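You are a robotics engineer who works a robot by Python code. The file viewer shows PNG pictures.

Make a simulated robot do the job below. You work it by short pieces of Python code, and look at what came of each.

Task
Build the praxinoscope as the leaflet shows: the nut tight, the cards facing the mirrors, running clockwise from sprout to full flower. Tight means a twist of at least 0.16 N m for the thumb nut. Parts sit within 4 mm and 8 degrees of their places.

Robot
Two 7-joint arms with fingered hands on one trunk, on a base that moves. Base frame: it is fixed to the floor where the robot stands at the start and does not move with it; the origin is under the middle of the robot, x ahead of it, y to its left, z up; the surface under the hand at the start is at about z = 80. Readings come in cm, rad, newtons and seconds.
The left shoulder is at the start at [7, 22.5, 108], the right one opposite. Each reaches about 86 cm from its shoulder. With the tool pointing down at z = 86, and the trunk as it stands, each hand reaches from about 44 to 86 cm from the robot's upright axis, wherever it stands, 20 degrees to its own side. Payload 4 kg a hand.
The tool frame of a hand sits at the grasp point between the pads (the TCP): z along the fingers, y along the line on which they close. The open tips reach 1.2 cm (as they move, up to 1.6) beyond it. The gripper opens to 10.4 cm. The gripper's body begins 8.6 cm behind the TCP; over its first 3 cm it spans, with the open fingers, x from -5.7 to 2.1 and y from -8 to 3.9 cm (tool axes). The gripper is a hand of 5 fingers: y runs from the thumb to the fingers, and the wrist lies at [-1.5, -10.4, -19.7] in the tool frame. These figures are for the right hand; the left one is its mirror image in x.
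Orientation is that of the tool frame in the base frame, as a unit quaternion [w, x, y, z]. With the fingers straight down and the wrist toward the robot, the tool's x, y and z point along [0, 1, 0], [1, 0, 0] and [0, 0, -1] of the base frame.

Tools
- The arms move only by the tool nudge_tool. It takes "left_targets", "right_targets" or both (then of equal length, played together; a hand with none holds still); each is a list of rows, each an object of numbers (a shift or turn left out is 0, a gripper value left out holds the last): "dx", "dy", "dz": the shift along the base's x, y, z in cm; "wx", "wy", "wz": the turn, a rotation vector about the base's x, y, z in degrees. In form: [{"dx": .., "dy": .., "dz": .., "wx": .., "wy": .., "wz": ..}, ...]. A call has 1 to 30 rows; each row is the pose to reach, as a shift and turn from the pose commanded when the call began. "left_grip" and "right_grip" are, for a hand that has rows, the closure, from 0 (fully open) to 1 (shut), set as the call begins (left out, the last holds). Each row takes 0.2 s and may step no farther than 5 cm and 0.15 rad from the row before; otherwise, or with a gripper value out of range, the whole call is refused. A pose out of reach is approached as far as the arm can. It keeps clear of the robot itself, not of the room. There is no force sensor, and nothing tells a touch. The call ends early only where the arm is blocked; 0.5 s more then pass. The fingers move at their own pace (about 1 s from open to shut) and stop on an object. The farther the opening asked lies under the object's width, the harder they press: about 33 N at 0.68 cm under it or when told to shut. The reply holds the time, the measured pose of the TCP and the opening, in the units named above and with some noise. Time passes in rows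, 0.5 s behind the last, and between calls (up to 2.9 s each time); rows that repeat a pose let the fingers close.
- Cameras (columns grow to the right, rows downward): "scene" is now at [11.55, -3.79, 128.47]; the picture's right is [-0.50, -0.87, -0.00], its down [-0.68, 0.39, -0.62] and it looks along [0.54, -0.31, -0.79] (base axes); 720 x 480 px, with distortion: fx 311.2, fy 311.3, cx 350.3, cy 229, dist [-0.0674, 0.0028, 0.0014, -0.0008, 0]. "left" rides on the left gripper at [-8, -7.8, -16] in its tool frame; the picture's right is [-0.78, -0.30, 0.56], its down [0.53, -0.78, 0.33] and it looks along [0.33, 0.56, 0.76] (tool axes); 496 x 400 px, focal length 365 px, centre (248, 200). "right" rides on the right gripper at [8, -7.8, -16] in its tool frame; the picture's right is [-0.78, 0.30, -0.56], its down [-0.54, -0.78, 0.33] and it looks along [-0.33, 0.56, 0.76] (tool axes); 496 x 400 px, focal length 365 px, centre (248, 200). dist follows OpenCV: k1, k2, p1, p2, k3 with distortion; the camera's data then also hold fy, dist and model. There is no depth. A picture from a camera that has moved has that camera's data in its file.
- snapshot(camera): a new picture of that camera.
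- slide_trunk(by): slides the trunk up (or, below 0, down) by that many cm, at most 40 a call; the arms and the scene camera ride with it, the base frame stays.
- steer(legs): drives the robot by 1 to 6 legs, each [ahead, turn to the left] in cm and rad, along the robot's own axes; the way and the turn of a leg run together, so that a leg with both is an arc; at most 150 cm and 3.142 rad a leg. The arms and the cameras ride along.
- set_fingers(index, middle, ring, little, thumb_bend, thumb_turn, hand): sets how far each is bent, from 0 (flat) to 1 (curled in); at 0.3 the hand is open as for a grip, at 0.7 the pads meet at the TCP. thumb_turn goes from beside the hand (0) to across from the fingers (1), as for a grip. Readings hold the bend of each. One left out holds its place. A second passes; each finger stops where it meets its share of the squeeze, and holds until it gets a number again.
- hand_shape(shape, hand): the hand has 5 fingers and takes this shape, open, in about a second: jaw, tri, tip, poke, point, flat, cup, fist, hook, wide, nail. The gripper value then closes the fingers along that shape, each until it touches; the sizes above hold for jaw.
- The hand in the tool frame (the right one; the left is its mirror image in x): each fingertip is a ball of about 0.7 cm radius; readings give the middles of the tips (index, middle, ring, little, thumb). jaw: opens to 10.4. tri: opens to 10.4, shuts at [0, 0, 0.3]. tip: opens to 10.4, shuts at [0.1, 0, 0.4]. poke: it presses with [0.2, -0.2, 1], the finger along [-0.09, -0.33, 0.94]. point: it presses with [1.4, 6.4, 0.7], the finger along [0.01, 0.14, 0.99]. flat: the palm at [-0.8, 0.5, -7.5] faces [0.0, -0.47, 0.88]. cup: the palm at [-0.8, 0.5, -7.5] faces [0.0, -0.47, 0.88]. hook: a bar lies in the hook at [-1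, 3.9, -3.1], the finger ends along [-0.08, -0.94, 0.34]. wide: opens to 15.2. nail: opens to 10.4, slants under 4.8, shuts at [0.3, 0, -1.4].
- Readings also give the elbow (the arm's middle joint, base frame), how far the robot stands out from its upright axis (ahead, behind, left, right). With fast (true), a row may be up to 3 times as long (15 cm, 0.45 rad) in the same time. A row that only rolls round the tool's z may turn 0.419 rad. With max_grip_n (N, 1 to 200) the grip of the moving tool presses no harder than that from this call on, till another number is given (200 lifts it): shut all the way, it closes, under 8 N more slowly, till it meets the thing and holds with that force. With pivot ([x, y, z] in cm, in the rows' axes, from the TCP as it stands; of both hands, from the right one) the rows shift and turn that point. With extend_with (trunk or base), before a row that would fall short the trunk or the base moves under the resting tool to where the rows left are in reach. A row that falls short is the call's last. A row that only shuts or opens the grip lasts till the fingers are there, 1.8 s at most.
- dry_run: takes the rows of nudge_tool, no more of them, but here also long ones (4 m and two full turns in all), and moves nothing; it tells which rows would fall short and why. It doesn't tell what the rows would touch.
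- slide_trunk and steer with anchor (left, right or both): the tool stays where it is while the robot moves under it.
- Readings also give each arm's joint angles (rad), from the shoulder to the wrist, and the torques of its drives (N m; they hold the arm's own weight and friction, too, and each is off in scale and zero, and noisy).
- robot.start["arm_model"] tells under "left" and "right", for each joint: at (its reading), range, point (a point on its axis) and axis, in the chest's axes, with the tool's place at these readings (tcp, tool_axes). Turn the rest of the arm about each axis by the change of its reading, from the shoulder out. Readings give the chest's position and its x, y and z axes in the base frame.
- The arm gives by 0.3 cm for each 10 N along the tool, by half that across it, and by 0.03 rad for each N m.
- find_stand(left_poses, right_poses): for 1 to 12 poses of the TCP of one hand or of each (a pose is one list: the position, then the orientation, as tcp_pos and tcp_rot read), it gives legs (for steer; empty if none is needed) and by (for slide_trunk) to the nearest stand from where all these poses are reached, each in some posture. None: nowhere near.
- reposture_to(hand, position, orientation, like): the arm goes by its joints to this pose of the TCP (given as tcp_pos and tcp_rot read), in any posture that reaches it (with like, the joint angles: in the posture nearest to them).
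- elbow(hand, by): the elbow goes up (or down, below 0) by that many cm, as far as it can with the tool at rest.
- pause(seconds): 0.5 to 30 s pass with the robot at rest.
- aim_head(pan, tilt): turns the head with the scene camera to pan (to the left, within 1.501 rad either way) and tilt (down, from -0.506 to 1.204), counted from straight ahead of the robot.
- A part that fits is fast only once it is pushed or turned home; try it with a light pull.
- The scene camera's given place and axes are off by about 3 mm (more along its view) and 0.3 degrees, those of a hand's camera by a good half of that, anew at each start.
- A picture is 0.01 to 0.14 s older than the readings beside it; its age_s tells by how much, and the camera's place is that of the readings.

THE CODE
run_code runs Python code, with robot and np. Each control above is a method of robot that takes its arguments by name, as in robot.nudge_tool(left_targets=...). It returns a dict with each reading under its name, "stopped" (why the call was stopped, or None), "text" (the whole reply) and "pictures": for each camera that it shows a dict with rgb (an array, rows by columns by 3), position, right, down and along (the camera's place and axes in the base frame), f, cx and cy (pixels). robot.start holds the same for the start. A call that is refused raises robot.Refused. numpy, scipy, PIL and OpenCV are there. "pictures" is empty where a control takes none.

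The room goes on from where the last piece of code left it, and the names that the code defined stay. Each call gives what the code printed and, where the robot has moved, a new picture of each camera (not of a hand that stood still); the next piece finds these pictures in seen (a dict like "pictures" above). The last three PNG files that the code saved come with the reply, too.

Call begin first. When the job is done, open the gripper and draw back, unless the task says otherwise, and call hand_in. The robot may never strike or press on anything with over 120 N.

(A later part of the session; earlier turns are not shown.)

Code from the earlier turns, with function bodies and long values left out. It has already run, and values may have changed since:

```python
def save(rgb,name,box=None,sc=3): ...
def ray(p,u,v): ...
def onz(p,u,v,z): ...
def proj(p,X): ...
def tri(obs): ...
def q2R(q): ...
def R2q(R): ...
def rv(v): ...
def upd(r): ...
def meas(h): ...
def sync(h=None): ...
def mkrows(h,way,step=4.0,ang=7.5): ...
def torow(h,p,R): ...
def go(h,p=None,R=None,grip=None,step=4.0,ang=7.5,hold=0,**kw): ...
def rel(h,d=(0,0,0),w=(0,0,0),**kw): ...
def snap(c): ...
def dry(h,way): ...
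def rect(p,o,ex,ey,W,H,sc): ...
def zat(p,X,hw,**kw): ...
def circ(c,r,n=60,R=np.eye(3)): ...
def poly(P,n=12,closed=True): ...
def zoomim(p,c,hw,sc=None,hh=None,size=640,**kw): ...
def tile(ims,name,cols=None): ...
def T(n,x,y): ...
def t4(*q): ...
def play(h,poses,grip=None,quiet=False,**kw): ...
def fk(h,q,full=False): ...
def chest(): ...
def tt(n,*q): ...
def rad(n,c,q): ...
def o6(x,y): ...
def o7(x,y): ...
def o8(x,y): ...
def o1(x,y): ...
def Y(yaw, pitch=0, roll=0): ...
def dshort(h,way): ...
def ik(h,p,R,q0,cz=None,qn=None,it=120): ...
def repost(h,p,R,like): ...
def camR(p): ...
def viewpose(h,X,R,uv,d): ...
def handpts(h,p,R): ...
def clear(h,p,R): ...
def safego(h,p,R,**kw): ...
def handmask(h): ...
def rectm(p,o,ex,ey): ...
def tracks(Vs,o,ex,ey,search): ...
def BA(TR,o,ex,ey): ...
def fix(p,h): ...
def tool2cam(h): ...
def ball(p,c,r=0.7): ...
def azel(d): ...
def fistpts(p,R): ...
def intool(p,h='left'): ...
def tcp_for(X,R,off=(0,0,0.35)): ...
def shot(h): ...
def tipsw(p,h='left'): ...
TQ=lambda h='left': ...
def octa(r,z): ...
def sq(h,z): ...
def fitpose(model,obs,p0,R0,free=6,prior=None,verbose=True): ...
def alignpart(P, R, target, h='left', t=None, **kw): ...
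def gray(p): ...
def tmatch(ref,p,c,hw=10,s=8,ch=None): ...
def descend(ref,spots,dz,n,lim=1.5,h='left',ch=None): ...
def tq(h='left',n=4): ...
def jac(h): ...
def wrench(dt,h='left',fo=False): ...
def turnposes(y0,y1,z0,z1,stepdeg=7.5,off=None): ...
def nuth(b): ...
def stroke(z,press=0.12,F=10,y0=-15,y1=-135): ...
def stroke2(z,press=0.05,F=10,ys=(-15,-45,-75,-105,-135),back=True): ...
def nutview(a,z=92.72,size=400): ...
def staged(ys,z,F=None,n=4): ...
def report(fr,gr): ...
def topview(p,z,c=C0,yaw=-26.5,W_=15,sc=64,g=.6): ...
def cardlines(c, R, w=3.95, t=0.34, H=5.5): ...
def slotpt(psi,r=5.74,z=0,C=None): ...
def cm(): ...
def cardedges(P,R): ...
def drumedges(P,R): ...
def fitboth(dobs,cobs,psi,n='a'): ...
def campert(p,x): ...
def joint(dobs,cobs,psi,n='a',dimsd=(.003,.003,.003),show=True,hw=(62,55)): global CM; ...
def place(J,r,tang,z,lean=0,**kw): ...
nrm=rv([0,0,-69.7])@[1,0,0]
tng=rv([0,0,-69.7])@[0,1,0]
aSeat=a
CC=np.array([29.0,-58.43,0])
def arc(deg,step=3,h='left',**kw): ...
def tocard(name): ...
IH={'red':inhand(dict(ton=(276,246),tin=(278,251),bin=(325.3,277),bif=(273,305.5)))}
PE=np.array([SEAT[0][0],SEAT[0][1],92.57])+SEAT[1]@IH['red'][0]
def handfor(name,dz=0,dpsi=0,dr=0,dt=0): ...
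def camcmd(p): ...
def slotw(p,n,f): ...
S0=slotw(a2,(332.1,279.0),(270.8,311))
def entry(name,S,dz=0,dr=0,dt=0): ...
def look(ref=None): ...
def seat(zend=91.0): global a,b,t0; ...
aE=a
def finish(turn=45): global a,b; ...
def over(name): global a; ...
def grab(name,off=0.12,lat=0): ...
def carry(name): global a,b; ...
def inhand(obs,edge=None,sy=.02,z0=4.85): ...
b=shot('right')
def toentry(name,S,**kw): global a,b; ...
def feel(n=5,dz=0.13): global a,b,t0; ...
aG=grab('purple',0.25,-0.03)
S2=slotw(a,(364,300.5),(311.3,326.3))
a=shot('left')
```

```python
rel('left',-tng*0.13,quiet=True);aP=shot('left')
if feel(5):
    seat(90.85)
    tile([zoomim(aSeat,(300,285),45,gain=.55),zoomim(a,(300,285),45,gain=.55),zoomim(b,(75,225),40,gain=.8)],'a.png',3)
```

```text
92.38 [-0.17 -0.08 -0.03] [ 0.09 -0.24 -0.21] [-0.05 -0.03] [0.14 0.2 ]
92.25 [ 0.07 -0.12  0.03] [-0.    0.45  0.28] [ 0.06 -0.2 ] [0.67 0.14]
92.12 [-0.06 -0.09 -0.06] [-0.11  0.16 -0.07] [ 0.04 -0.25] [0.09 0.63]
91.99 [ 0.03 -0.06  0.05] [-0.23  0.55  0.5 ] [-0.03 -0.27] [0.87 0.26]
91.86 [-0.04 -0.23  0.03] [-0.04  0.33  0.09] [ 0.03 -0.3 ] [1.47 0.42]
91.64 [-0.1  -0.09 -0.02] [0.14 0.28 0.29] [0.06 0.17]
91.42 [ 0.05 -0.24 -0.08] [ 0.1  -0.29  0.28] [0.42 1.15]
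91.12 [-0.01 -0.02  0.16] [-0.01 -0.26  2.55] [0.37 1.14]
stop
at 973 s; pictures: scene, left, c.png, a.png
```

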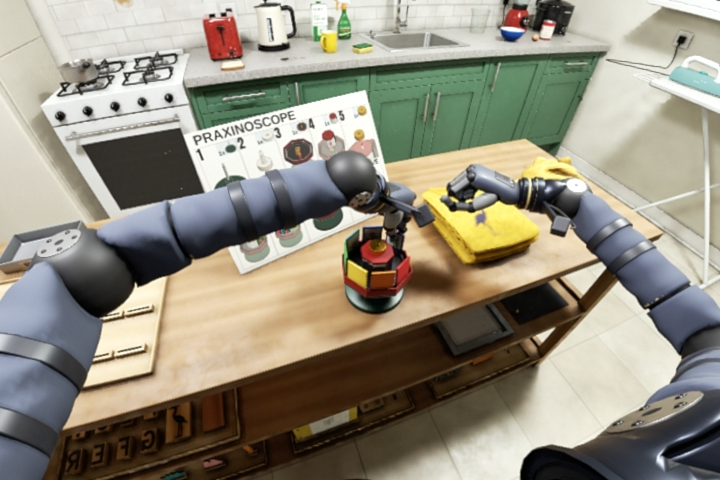

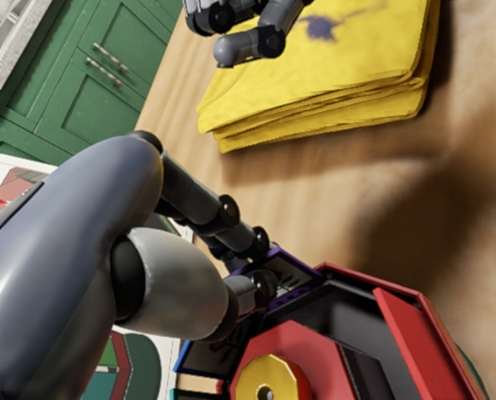

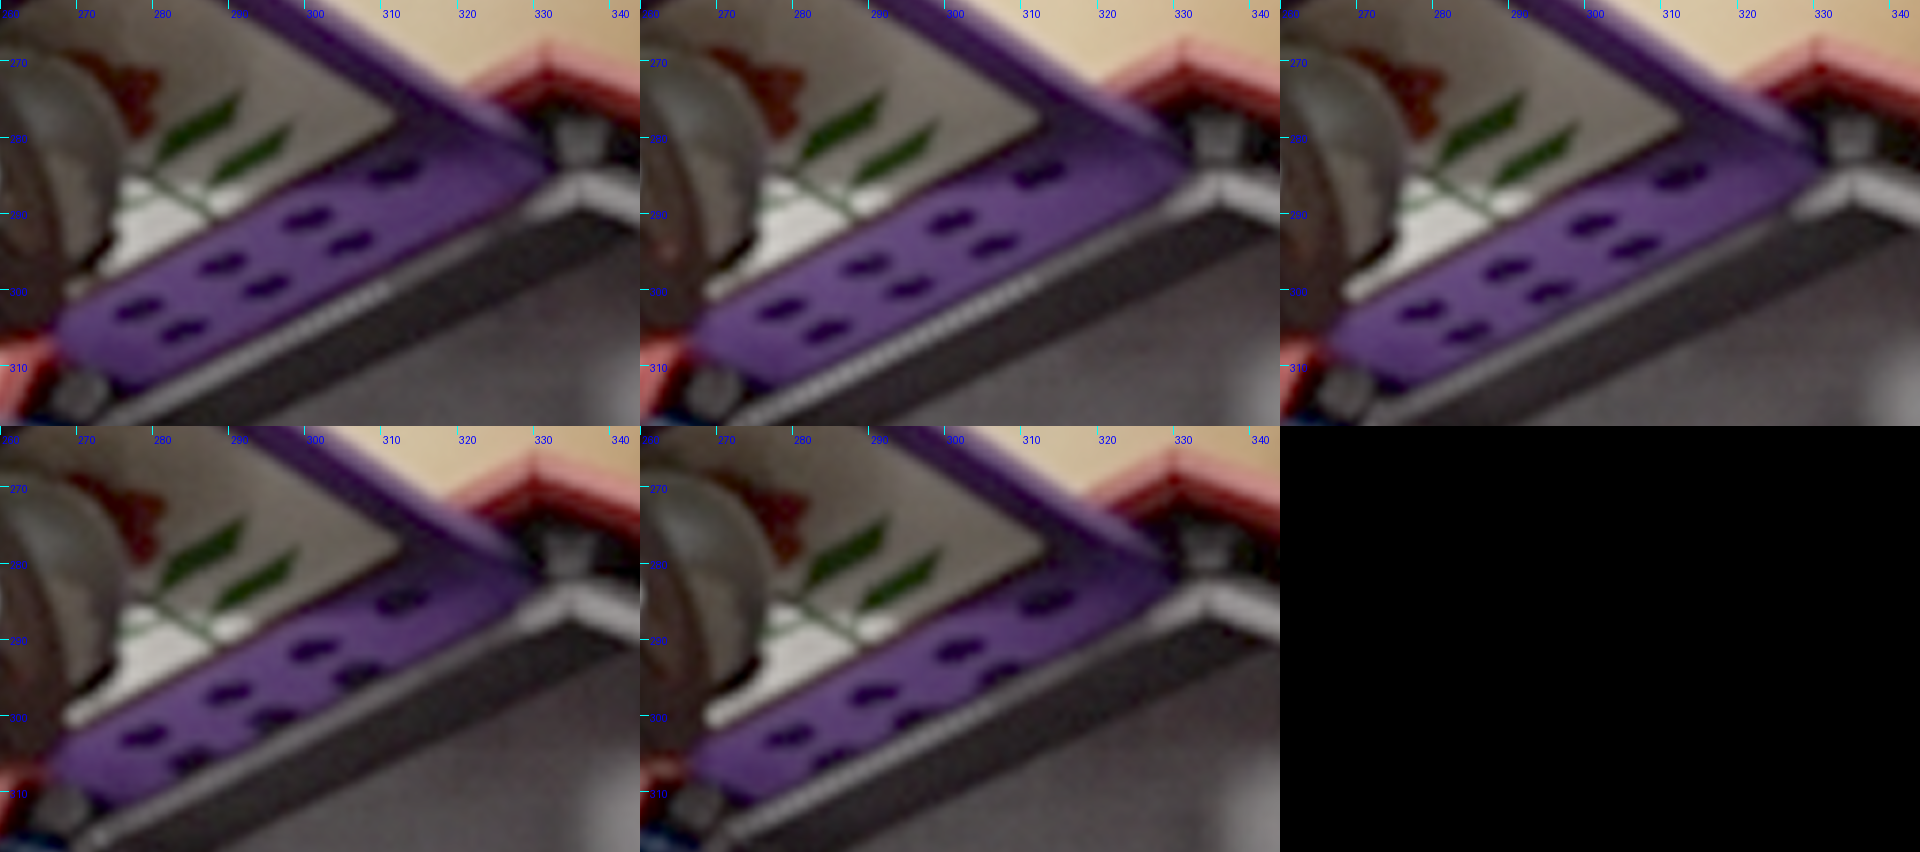

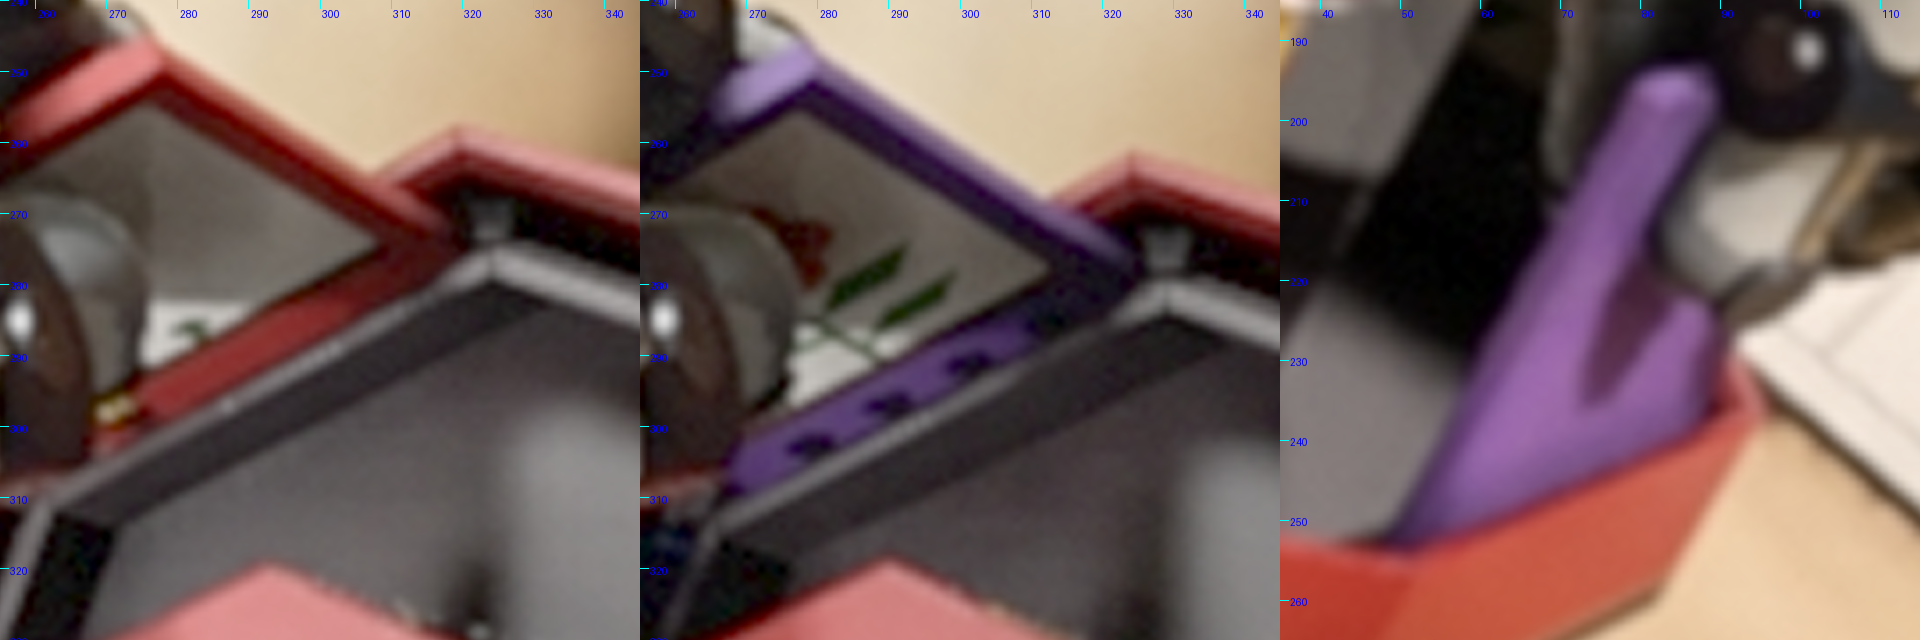

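```python
finish(44.7)
```

```text
left at [ 34.46 -60.77  93.48] err [-0.05  0.01  0.06] [-0.1   0.03  0.17] w 1.29 t 980.6
rim vs ref (array([-0.17,  0.02]), 0.9836078882217407)
at 981 s; pictures: scene, left, a.png
```

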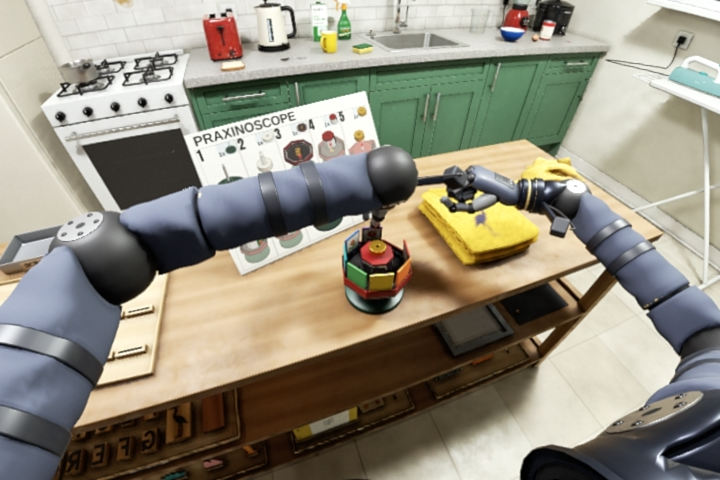

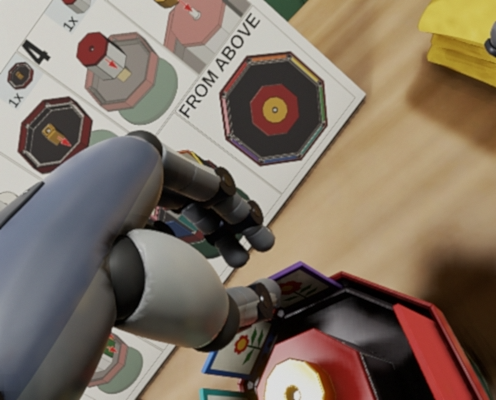

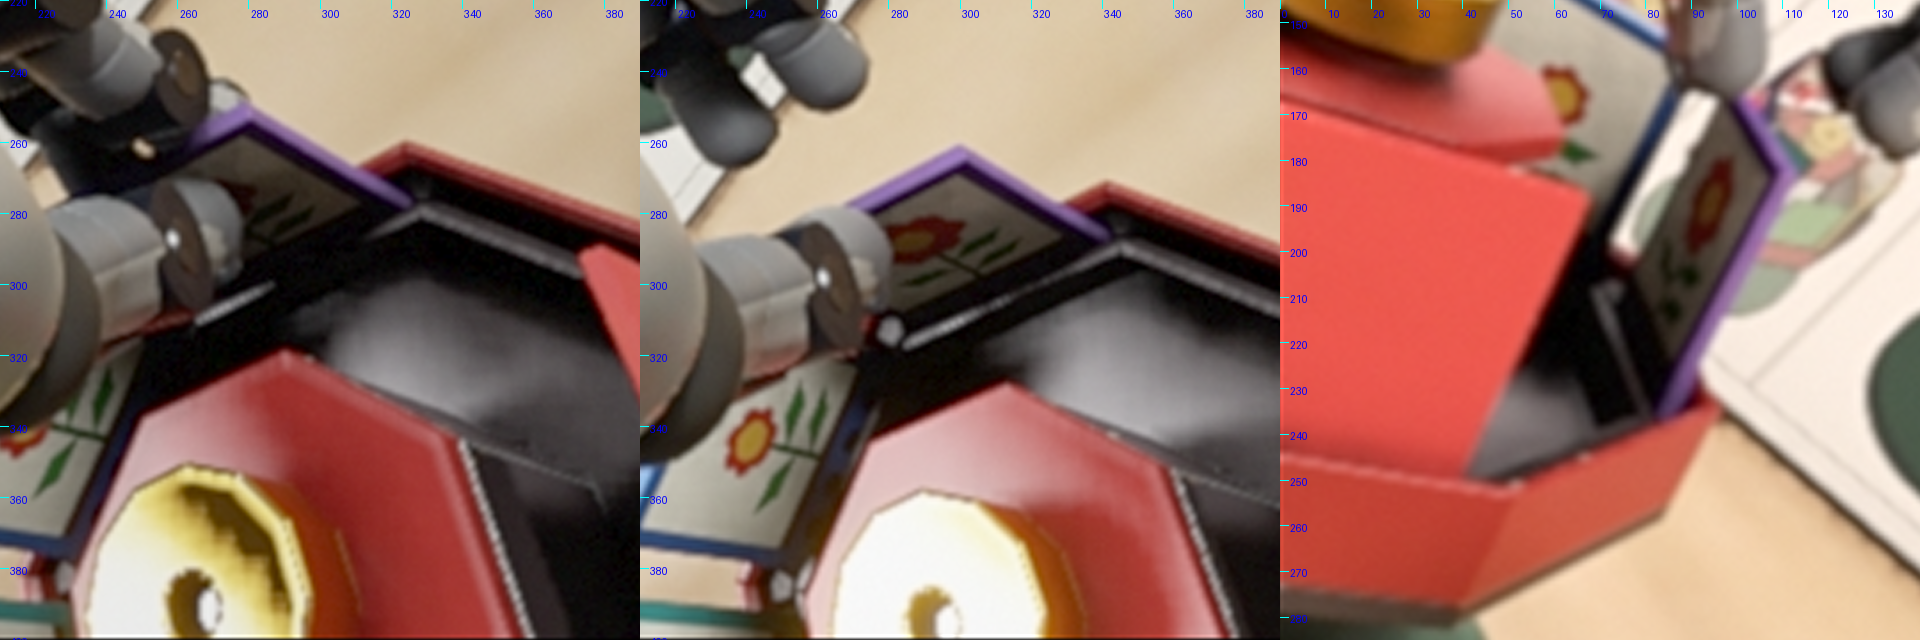

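```python
over('pink')
```

```text
left at [51.62  0.4  89.04] err [-0.01 -0.    0.17] [-0.14  0.18  0.05] w 2.02 t 987.6
at 988 s; pictures: scene, left, a.png
```

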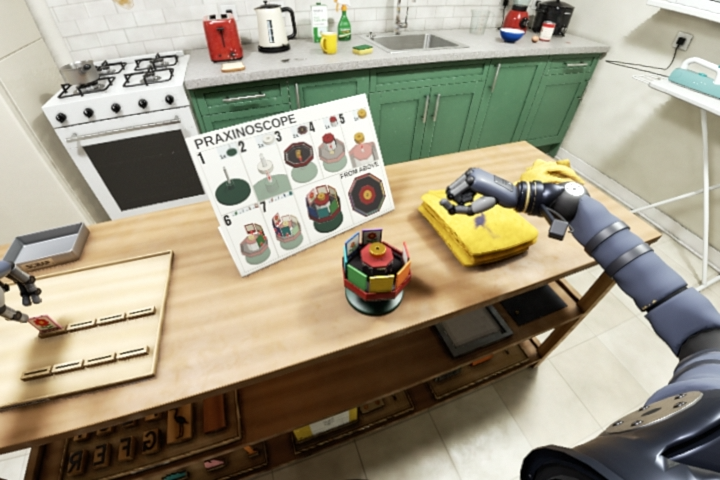

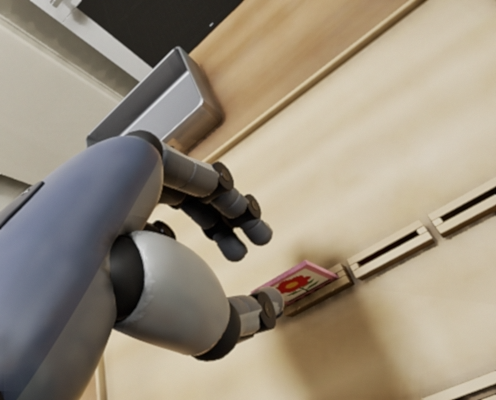

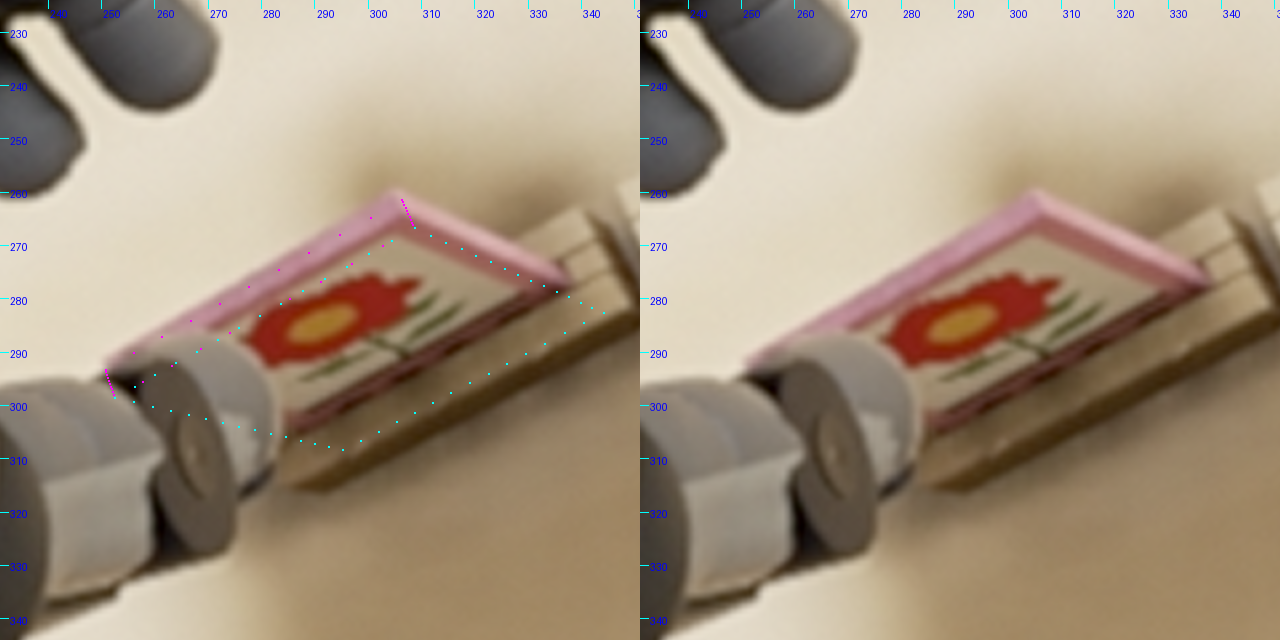

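```python
aG=grab('pink',0.2,0.05)
IH['pink']=IH['teal']
carry('pink');print(tmatch(aG,a,(277,256)),tmatch(aG,a,(285,292),hw=6))
```

```text
left at [51.7   0.6  85.61] err [0.05 0.15 0.01] [-0.14  0.18  0.05] w 0.0 t 990.9
left at [51.48  0.38 91.13] err [-0.17 -0.07 -0.07] [-0.14  0.18  0.05] w 0.0 t 993.3
[-0.83  0.62  0.38  0.94  0.68  0.4   0.03 -0.64  0.34]
(array([ 0.73, -0.63]), 0.8629719614982605) (array([-0.19,  0.04]), 0.8258393406867981)
at 1000 s; pictures: scene, left, a.png
```

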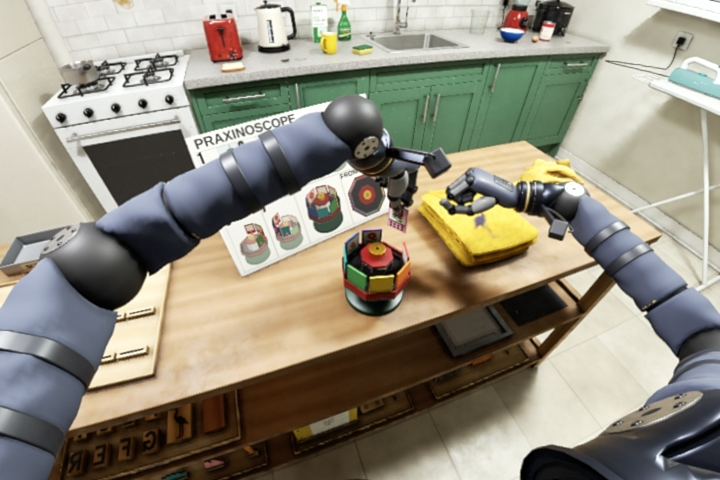

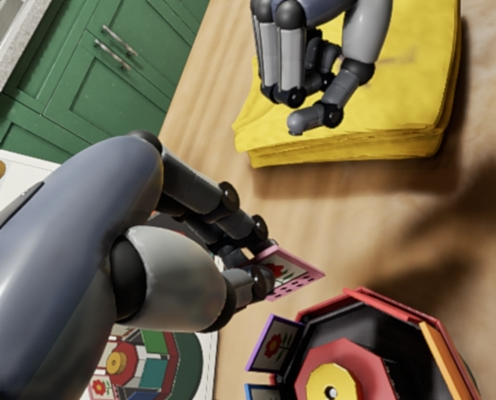

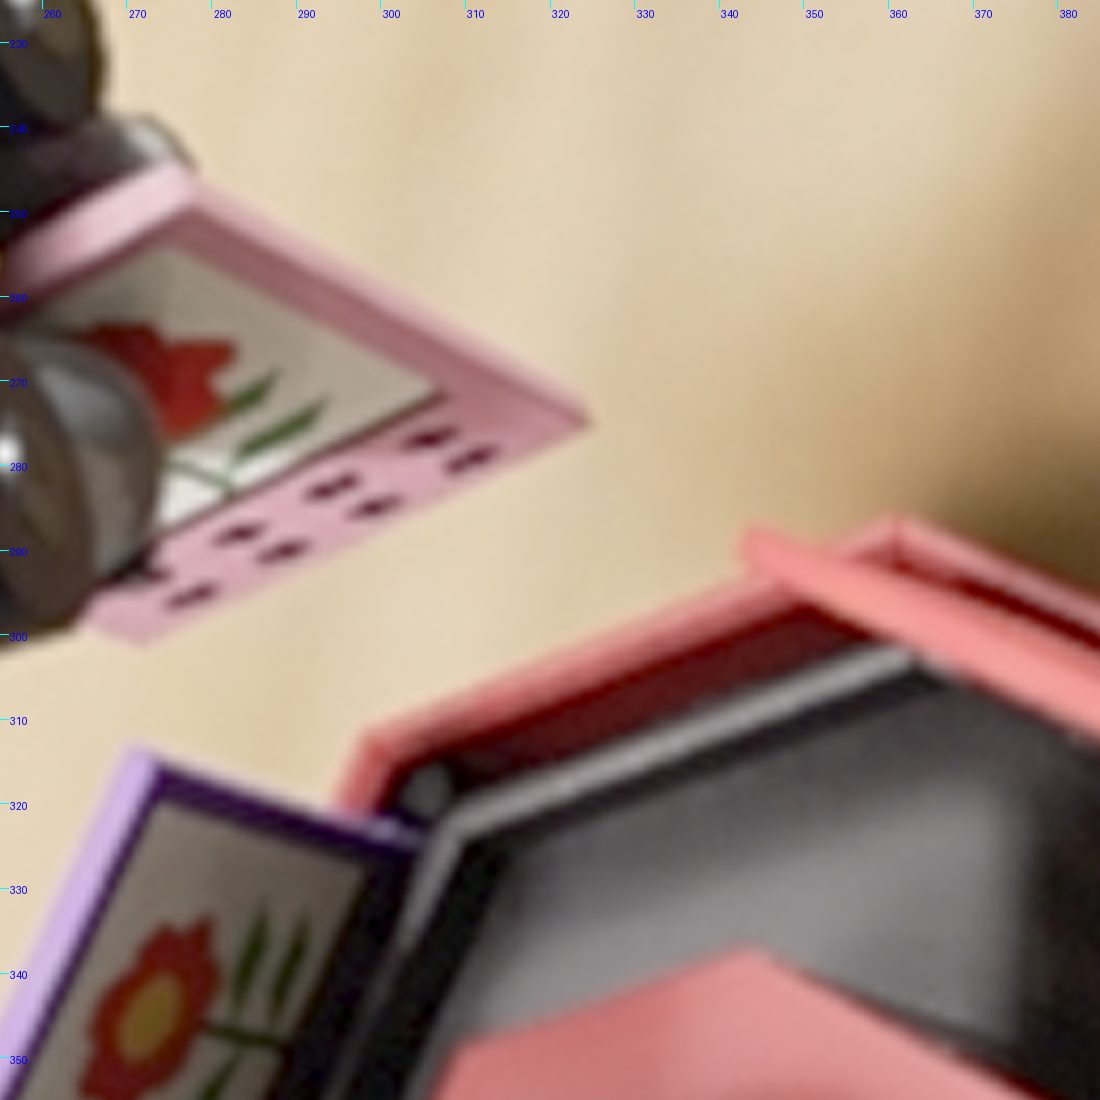

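```python
IH['pink']=inhand(dict(ton=(275.7,243.7),tin=(278,249),bin=(325.3,275.2),bif=(271.7,301.5)))
S2=slotw(a,(363.7,301.8),(308.3,322));print(S2)
q=camcmd(a);Q=rv([0,0,S2[1]])
for nm,uv in dict(pur_out=(270.7,312.7),pur_in=(274,315),red_out=(344,287),red_in=(342.5,292)).items():
    print(nm,Q.T@(onz(q,*uv,92.0)-S2[0]))
print('card',Q.T@(S2[0]+rv([0,0,S2[1]-S0[1]])@(PE-S0[0])-S2[0]))
go('left',*entry('pink',S2,dz=4.9,dr=-0.02),step=1)
a=shot('left');b=shot('right')
tile([zoomim(a,(310,285),55,gain=.6,size=900),zoomim(b,(90,175),55,gain=.8,size=900)],'a.png',2)
```

```text
inhand [ 0.03 -0.15  4.84] [2.9  0.53 2.29] pinch [-0.02  0.1  -0.01] res [ 0.3  0.  -0.3  0.  -0.1 -0.   0.1  0. ]
(array([ 30.94, -63.6 ,  87.52]), np.float64(-72.2719680362626), np.float64(4.506410681868747))
pur_out [0.15 2.87 4.48]
pur_in [-0.08  2.66  4.48]
red_out [-0.04 -2.52  4.48]
red_in [-0.29 -2.32  4.48]
card [ 0.39 -0.08  0.17]
left at [ 30.94 -63.91  97.52] err [-0.04 -0.04  0.09] [0.16 0.08 0.07] w 0.0 t 1000.8
at 1001 s; pictures: scene, left, a.png
```

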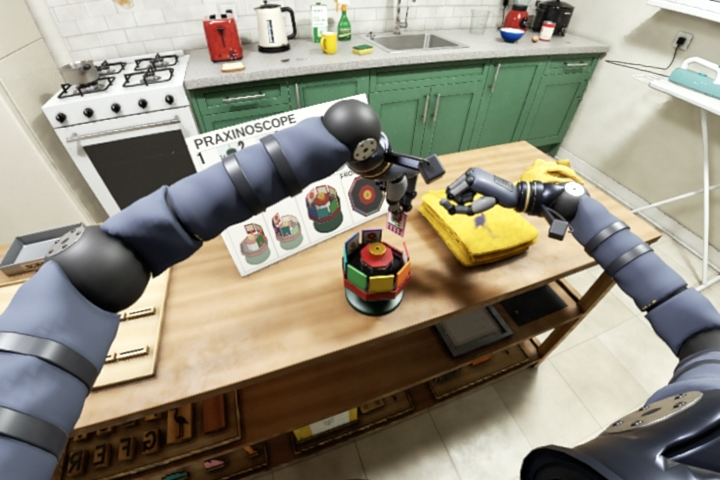

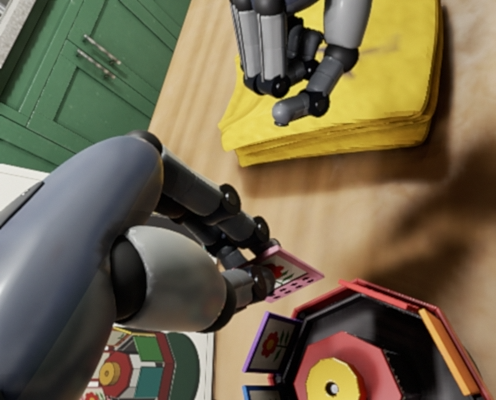

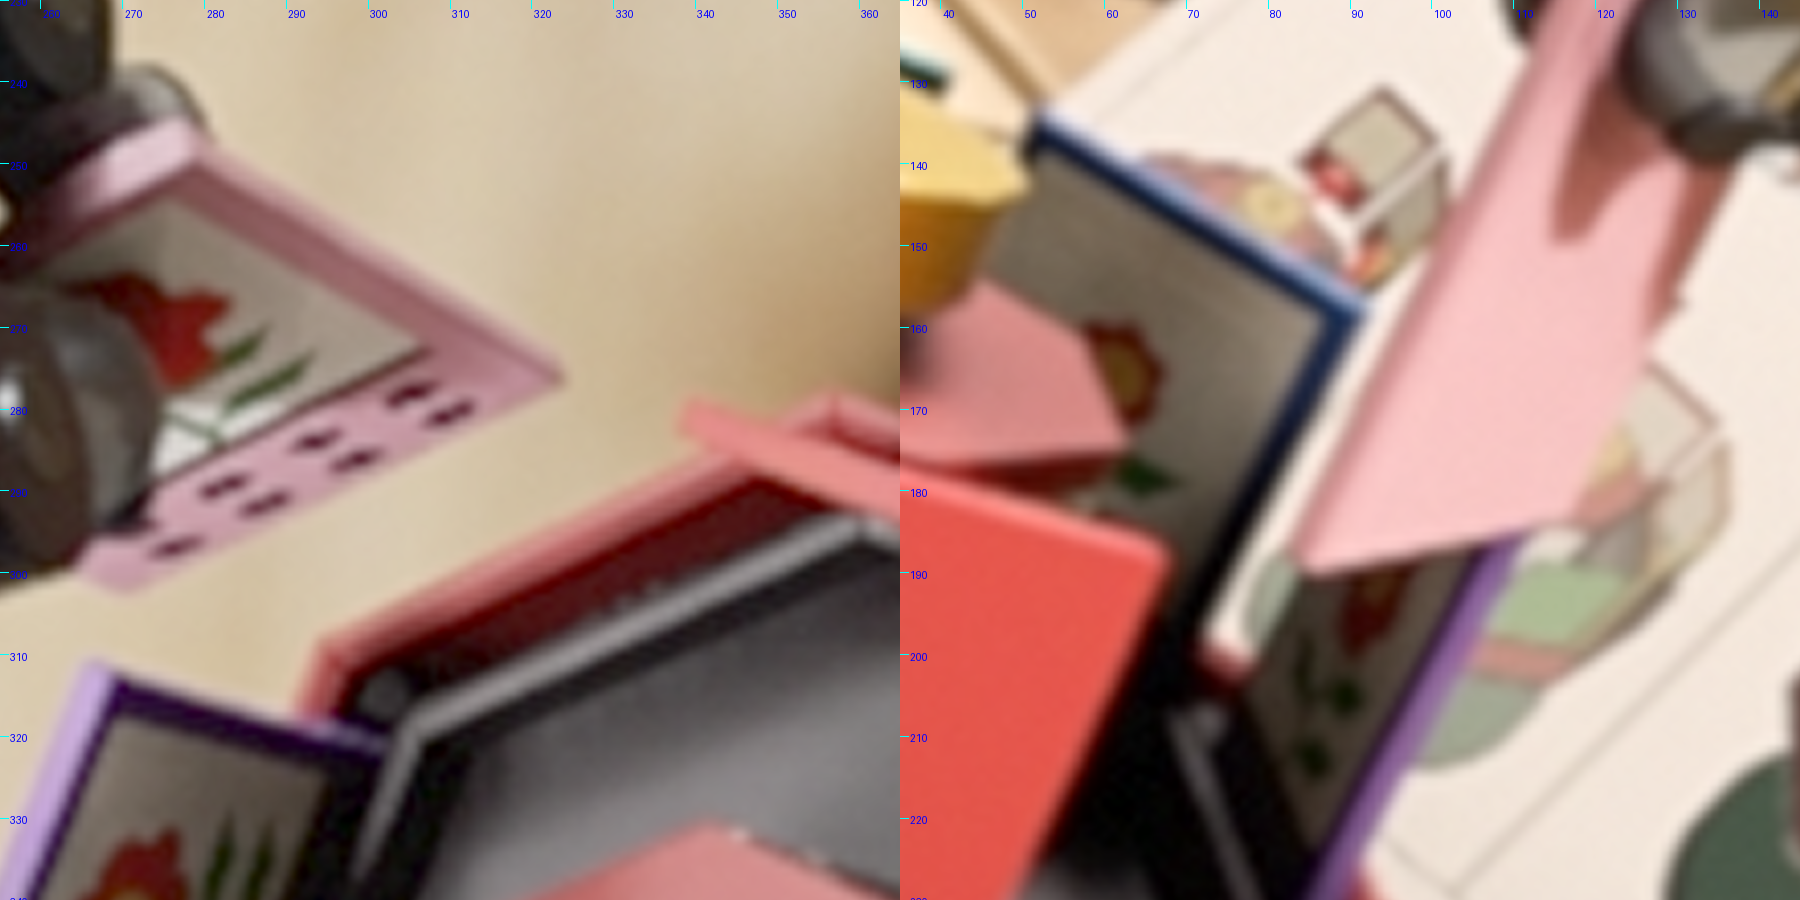

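```python
S3=slotw(a,(360,294),(305.3,318.5));print(S3)
IH['pink']=inhand(dict(ton=(277,244),tin=(279,249.3),bin=(324.6,276.8),bif=(270.3,303)),sy=.05)
toentry('pink',S3,dr=-0.03,dt=0.0)
```

```text
(array([ 30.85, -63.57,  87.52]), np.float64(-71.88791263107235), np.float64(4.438972201600897))
inhand [ 0.12 -0.2   4.83] [3.21 1.88 2.12] pinch [-0.04  0.07 -0.01] res [ 0.1  0.  -0.1  0.  -0.1  0.   0.1 -0. ]
left at [ 30.9  -63.8   92.62] err [-0.01  0.05  0.15] [ 0.23  0.07 -0.03] w 0.0 t 1003.7
at 1004 s; pictures: scene, left, a.png
```

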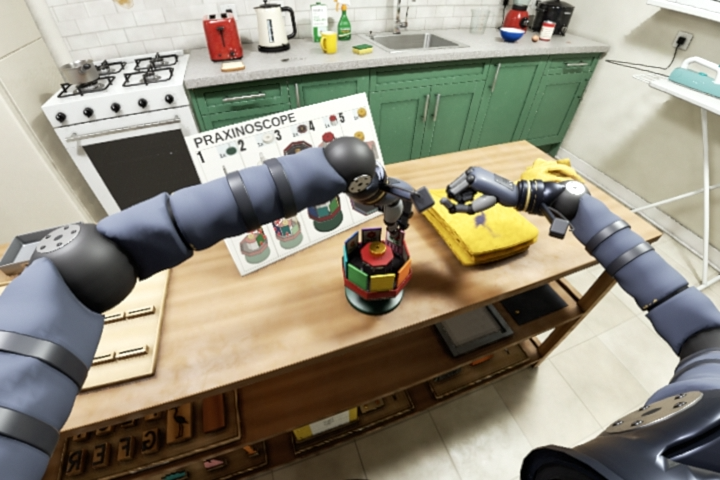

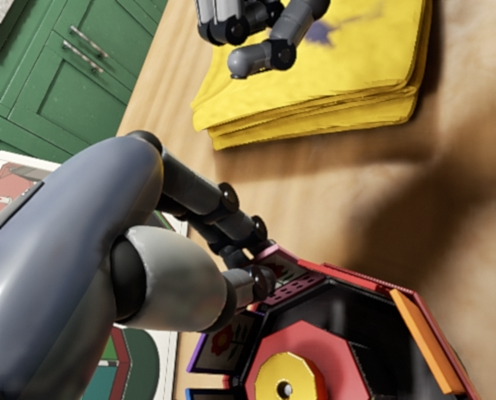

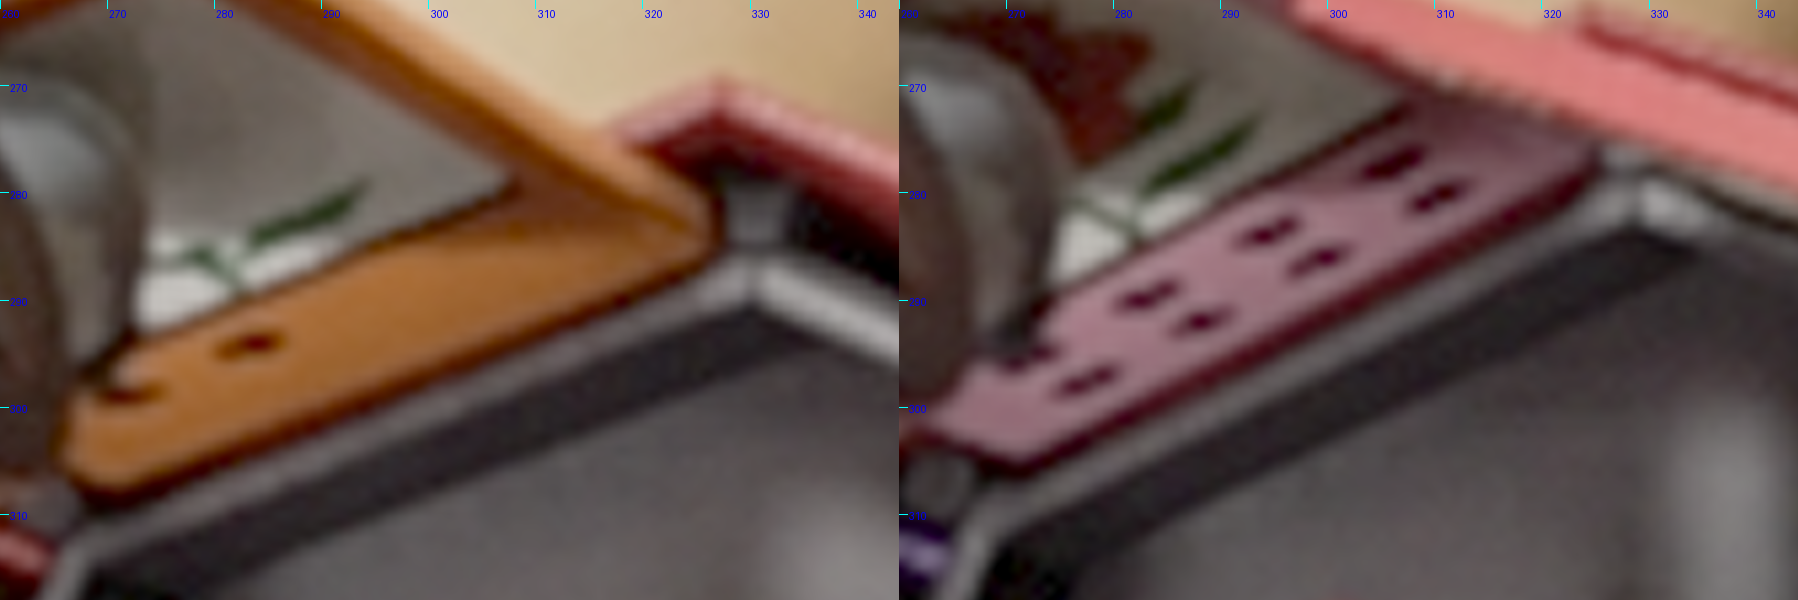

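```python
rel('left',tng*0.09-nrm*0.04,quiet=True)
if feel(5):
    seat(90.85)
    tile([zoomim(aSeat,(300,285),45,gain=.55),zoomim(a,(300,285),45,gain=.55),zoomim(b,(75,225),40,gain=.8)],'a.png',3)
```

```text
92.34 [-0.02 -0.07  0.05] [0.06 0.32 0.2 ] [-0.51  0.23] [ 0.51 -0.15]
92.21 [0.03 0.05 0.06] [0.03 0.92 1.06] [-0.13  0.2 ] [-0.03 -0.16]
92.08 [-0.04 -0.08  0.06] [-0.08  0.77  0.53] [-0.31  0.12] [0.47 0.12]
91.95 [-0.03 -0.23  0.03] [0.31 0.63 0.49] [-0.88  0.85] [-0.06 -0.13]
91.82 [-0.22  0.14 -0.07] [0.1  0.15 0.3 ] [0.22 0.19] [ 0.12 -1.03]
91.6 [-0.02  0.09  0.04] [-0.22  0.4   0.59] [-0.85 -0.18]
91.38 [-0.11 -0.01  0.03] [-0.05  0.25  0.34] [-0.52 -0.02]
91.08 [-0.01  0.02  0.15] [0.03 0.48 3.58] [-0.34 -0.11]
stop
at 1021 s; pictures: scene, left, c.png, a.png
```

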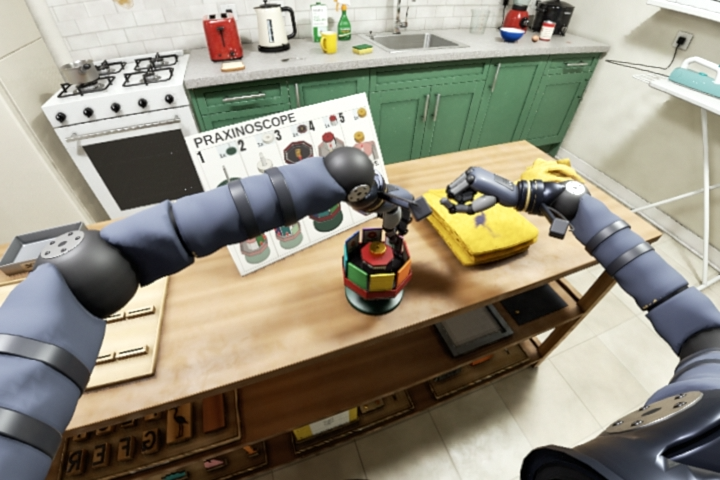

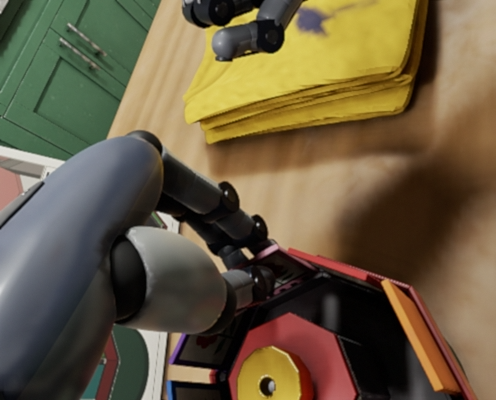

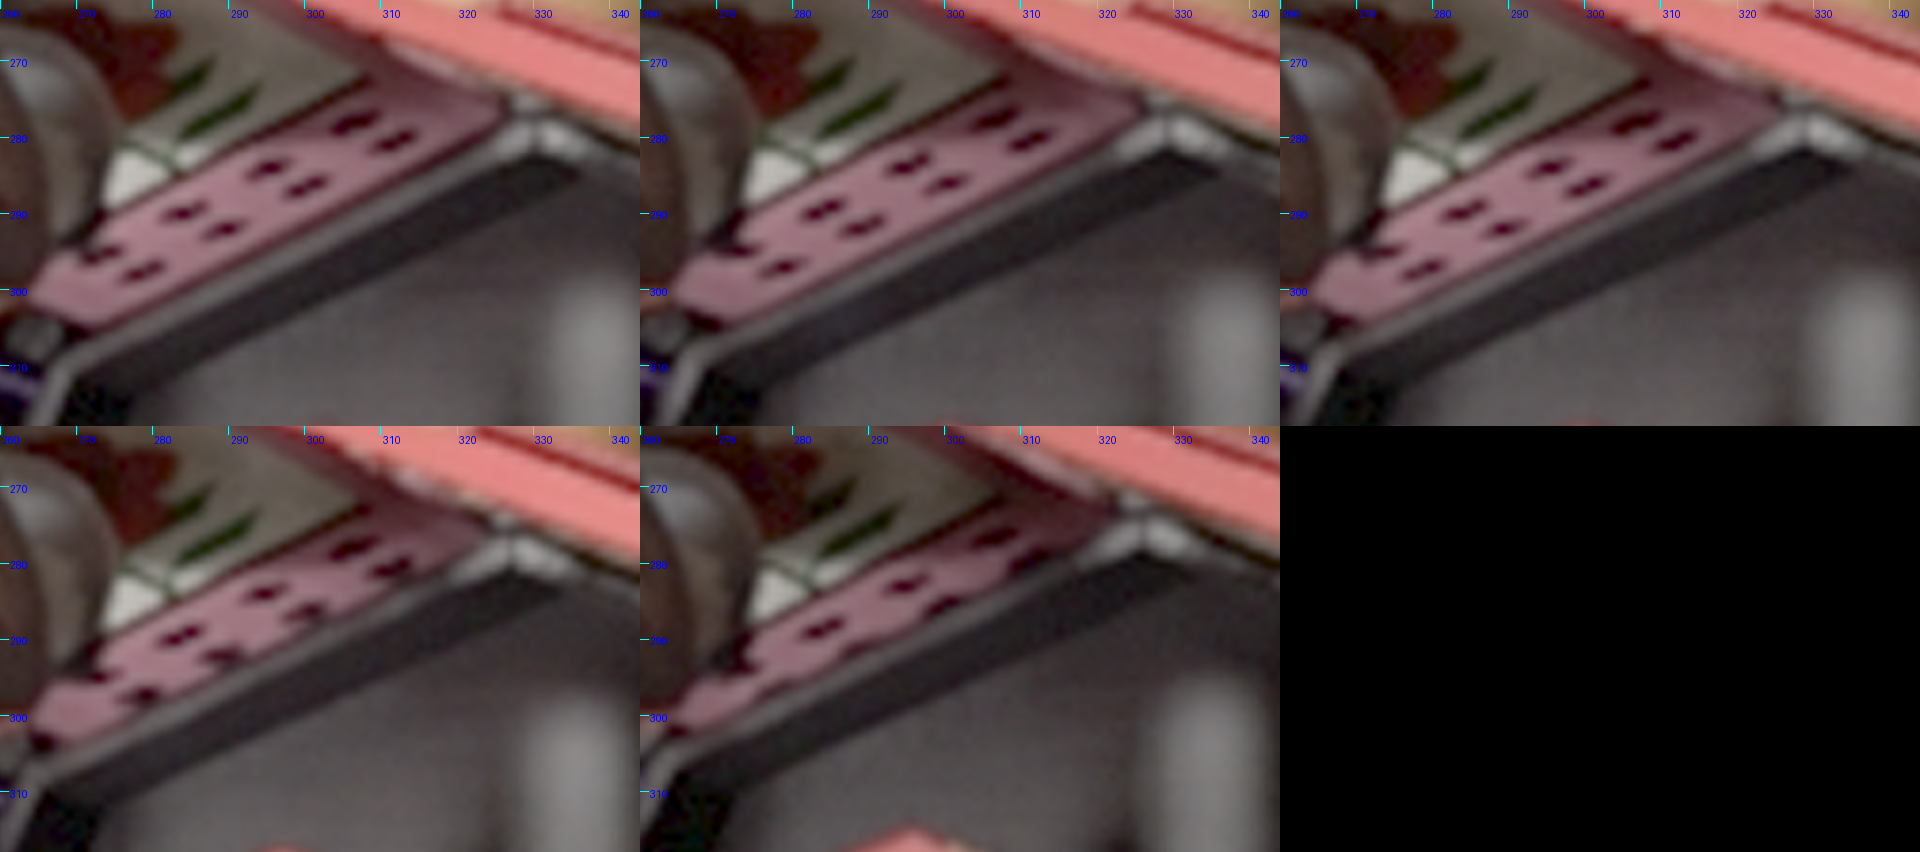

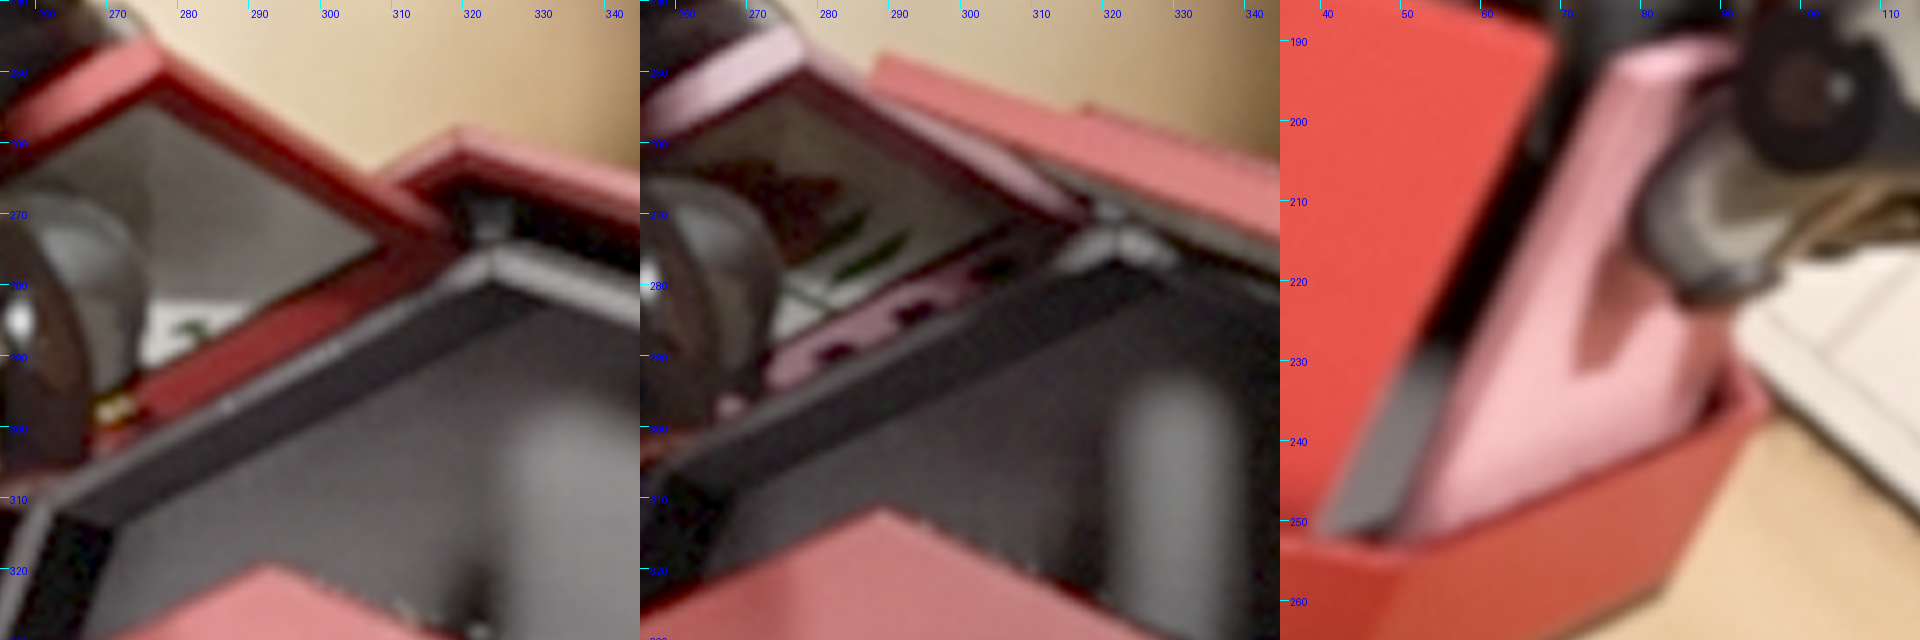

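```python
aPink=a
finish(0)
rel('left',(0,0,5),step=1.5)
NT=np.array([CC[0],CC[1],92.8])
tile([zat(p,NT,50,gain=.8) for p in (aSeat,aE,aPink)],'c.png',3)
```

```text
left at [ 30.94 -63.9   93.49] err [-0.04 -0.12  0.11] [0.1  0.17 0.08] w 1.34 t 1024.4
rim vs ref (array([-2.33,  0.83]), 0.949737012386322)
left at [ 30.97 -63.73  98.51] err [-0.01  0.05  0.13] [0.12 0.06 0.08] w 1.34 t 1025.5
at 1025 s; pictures: scene, left, a.png, c.png
```

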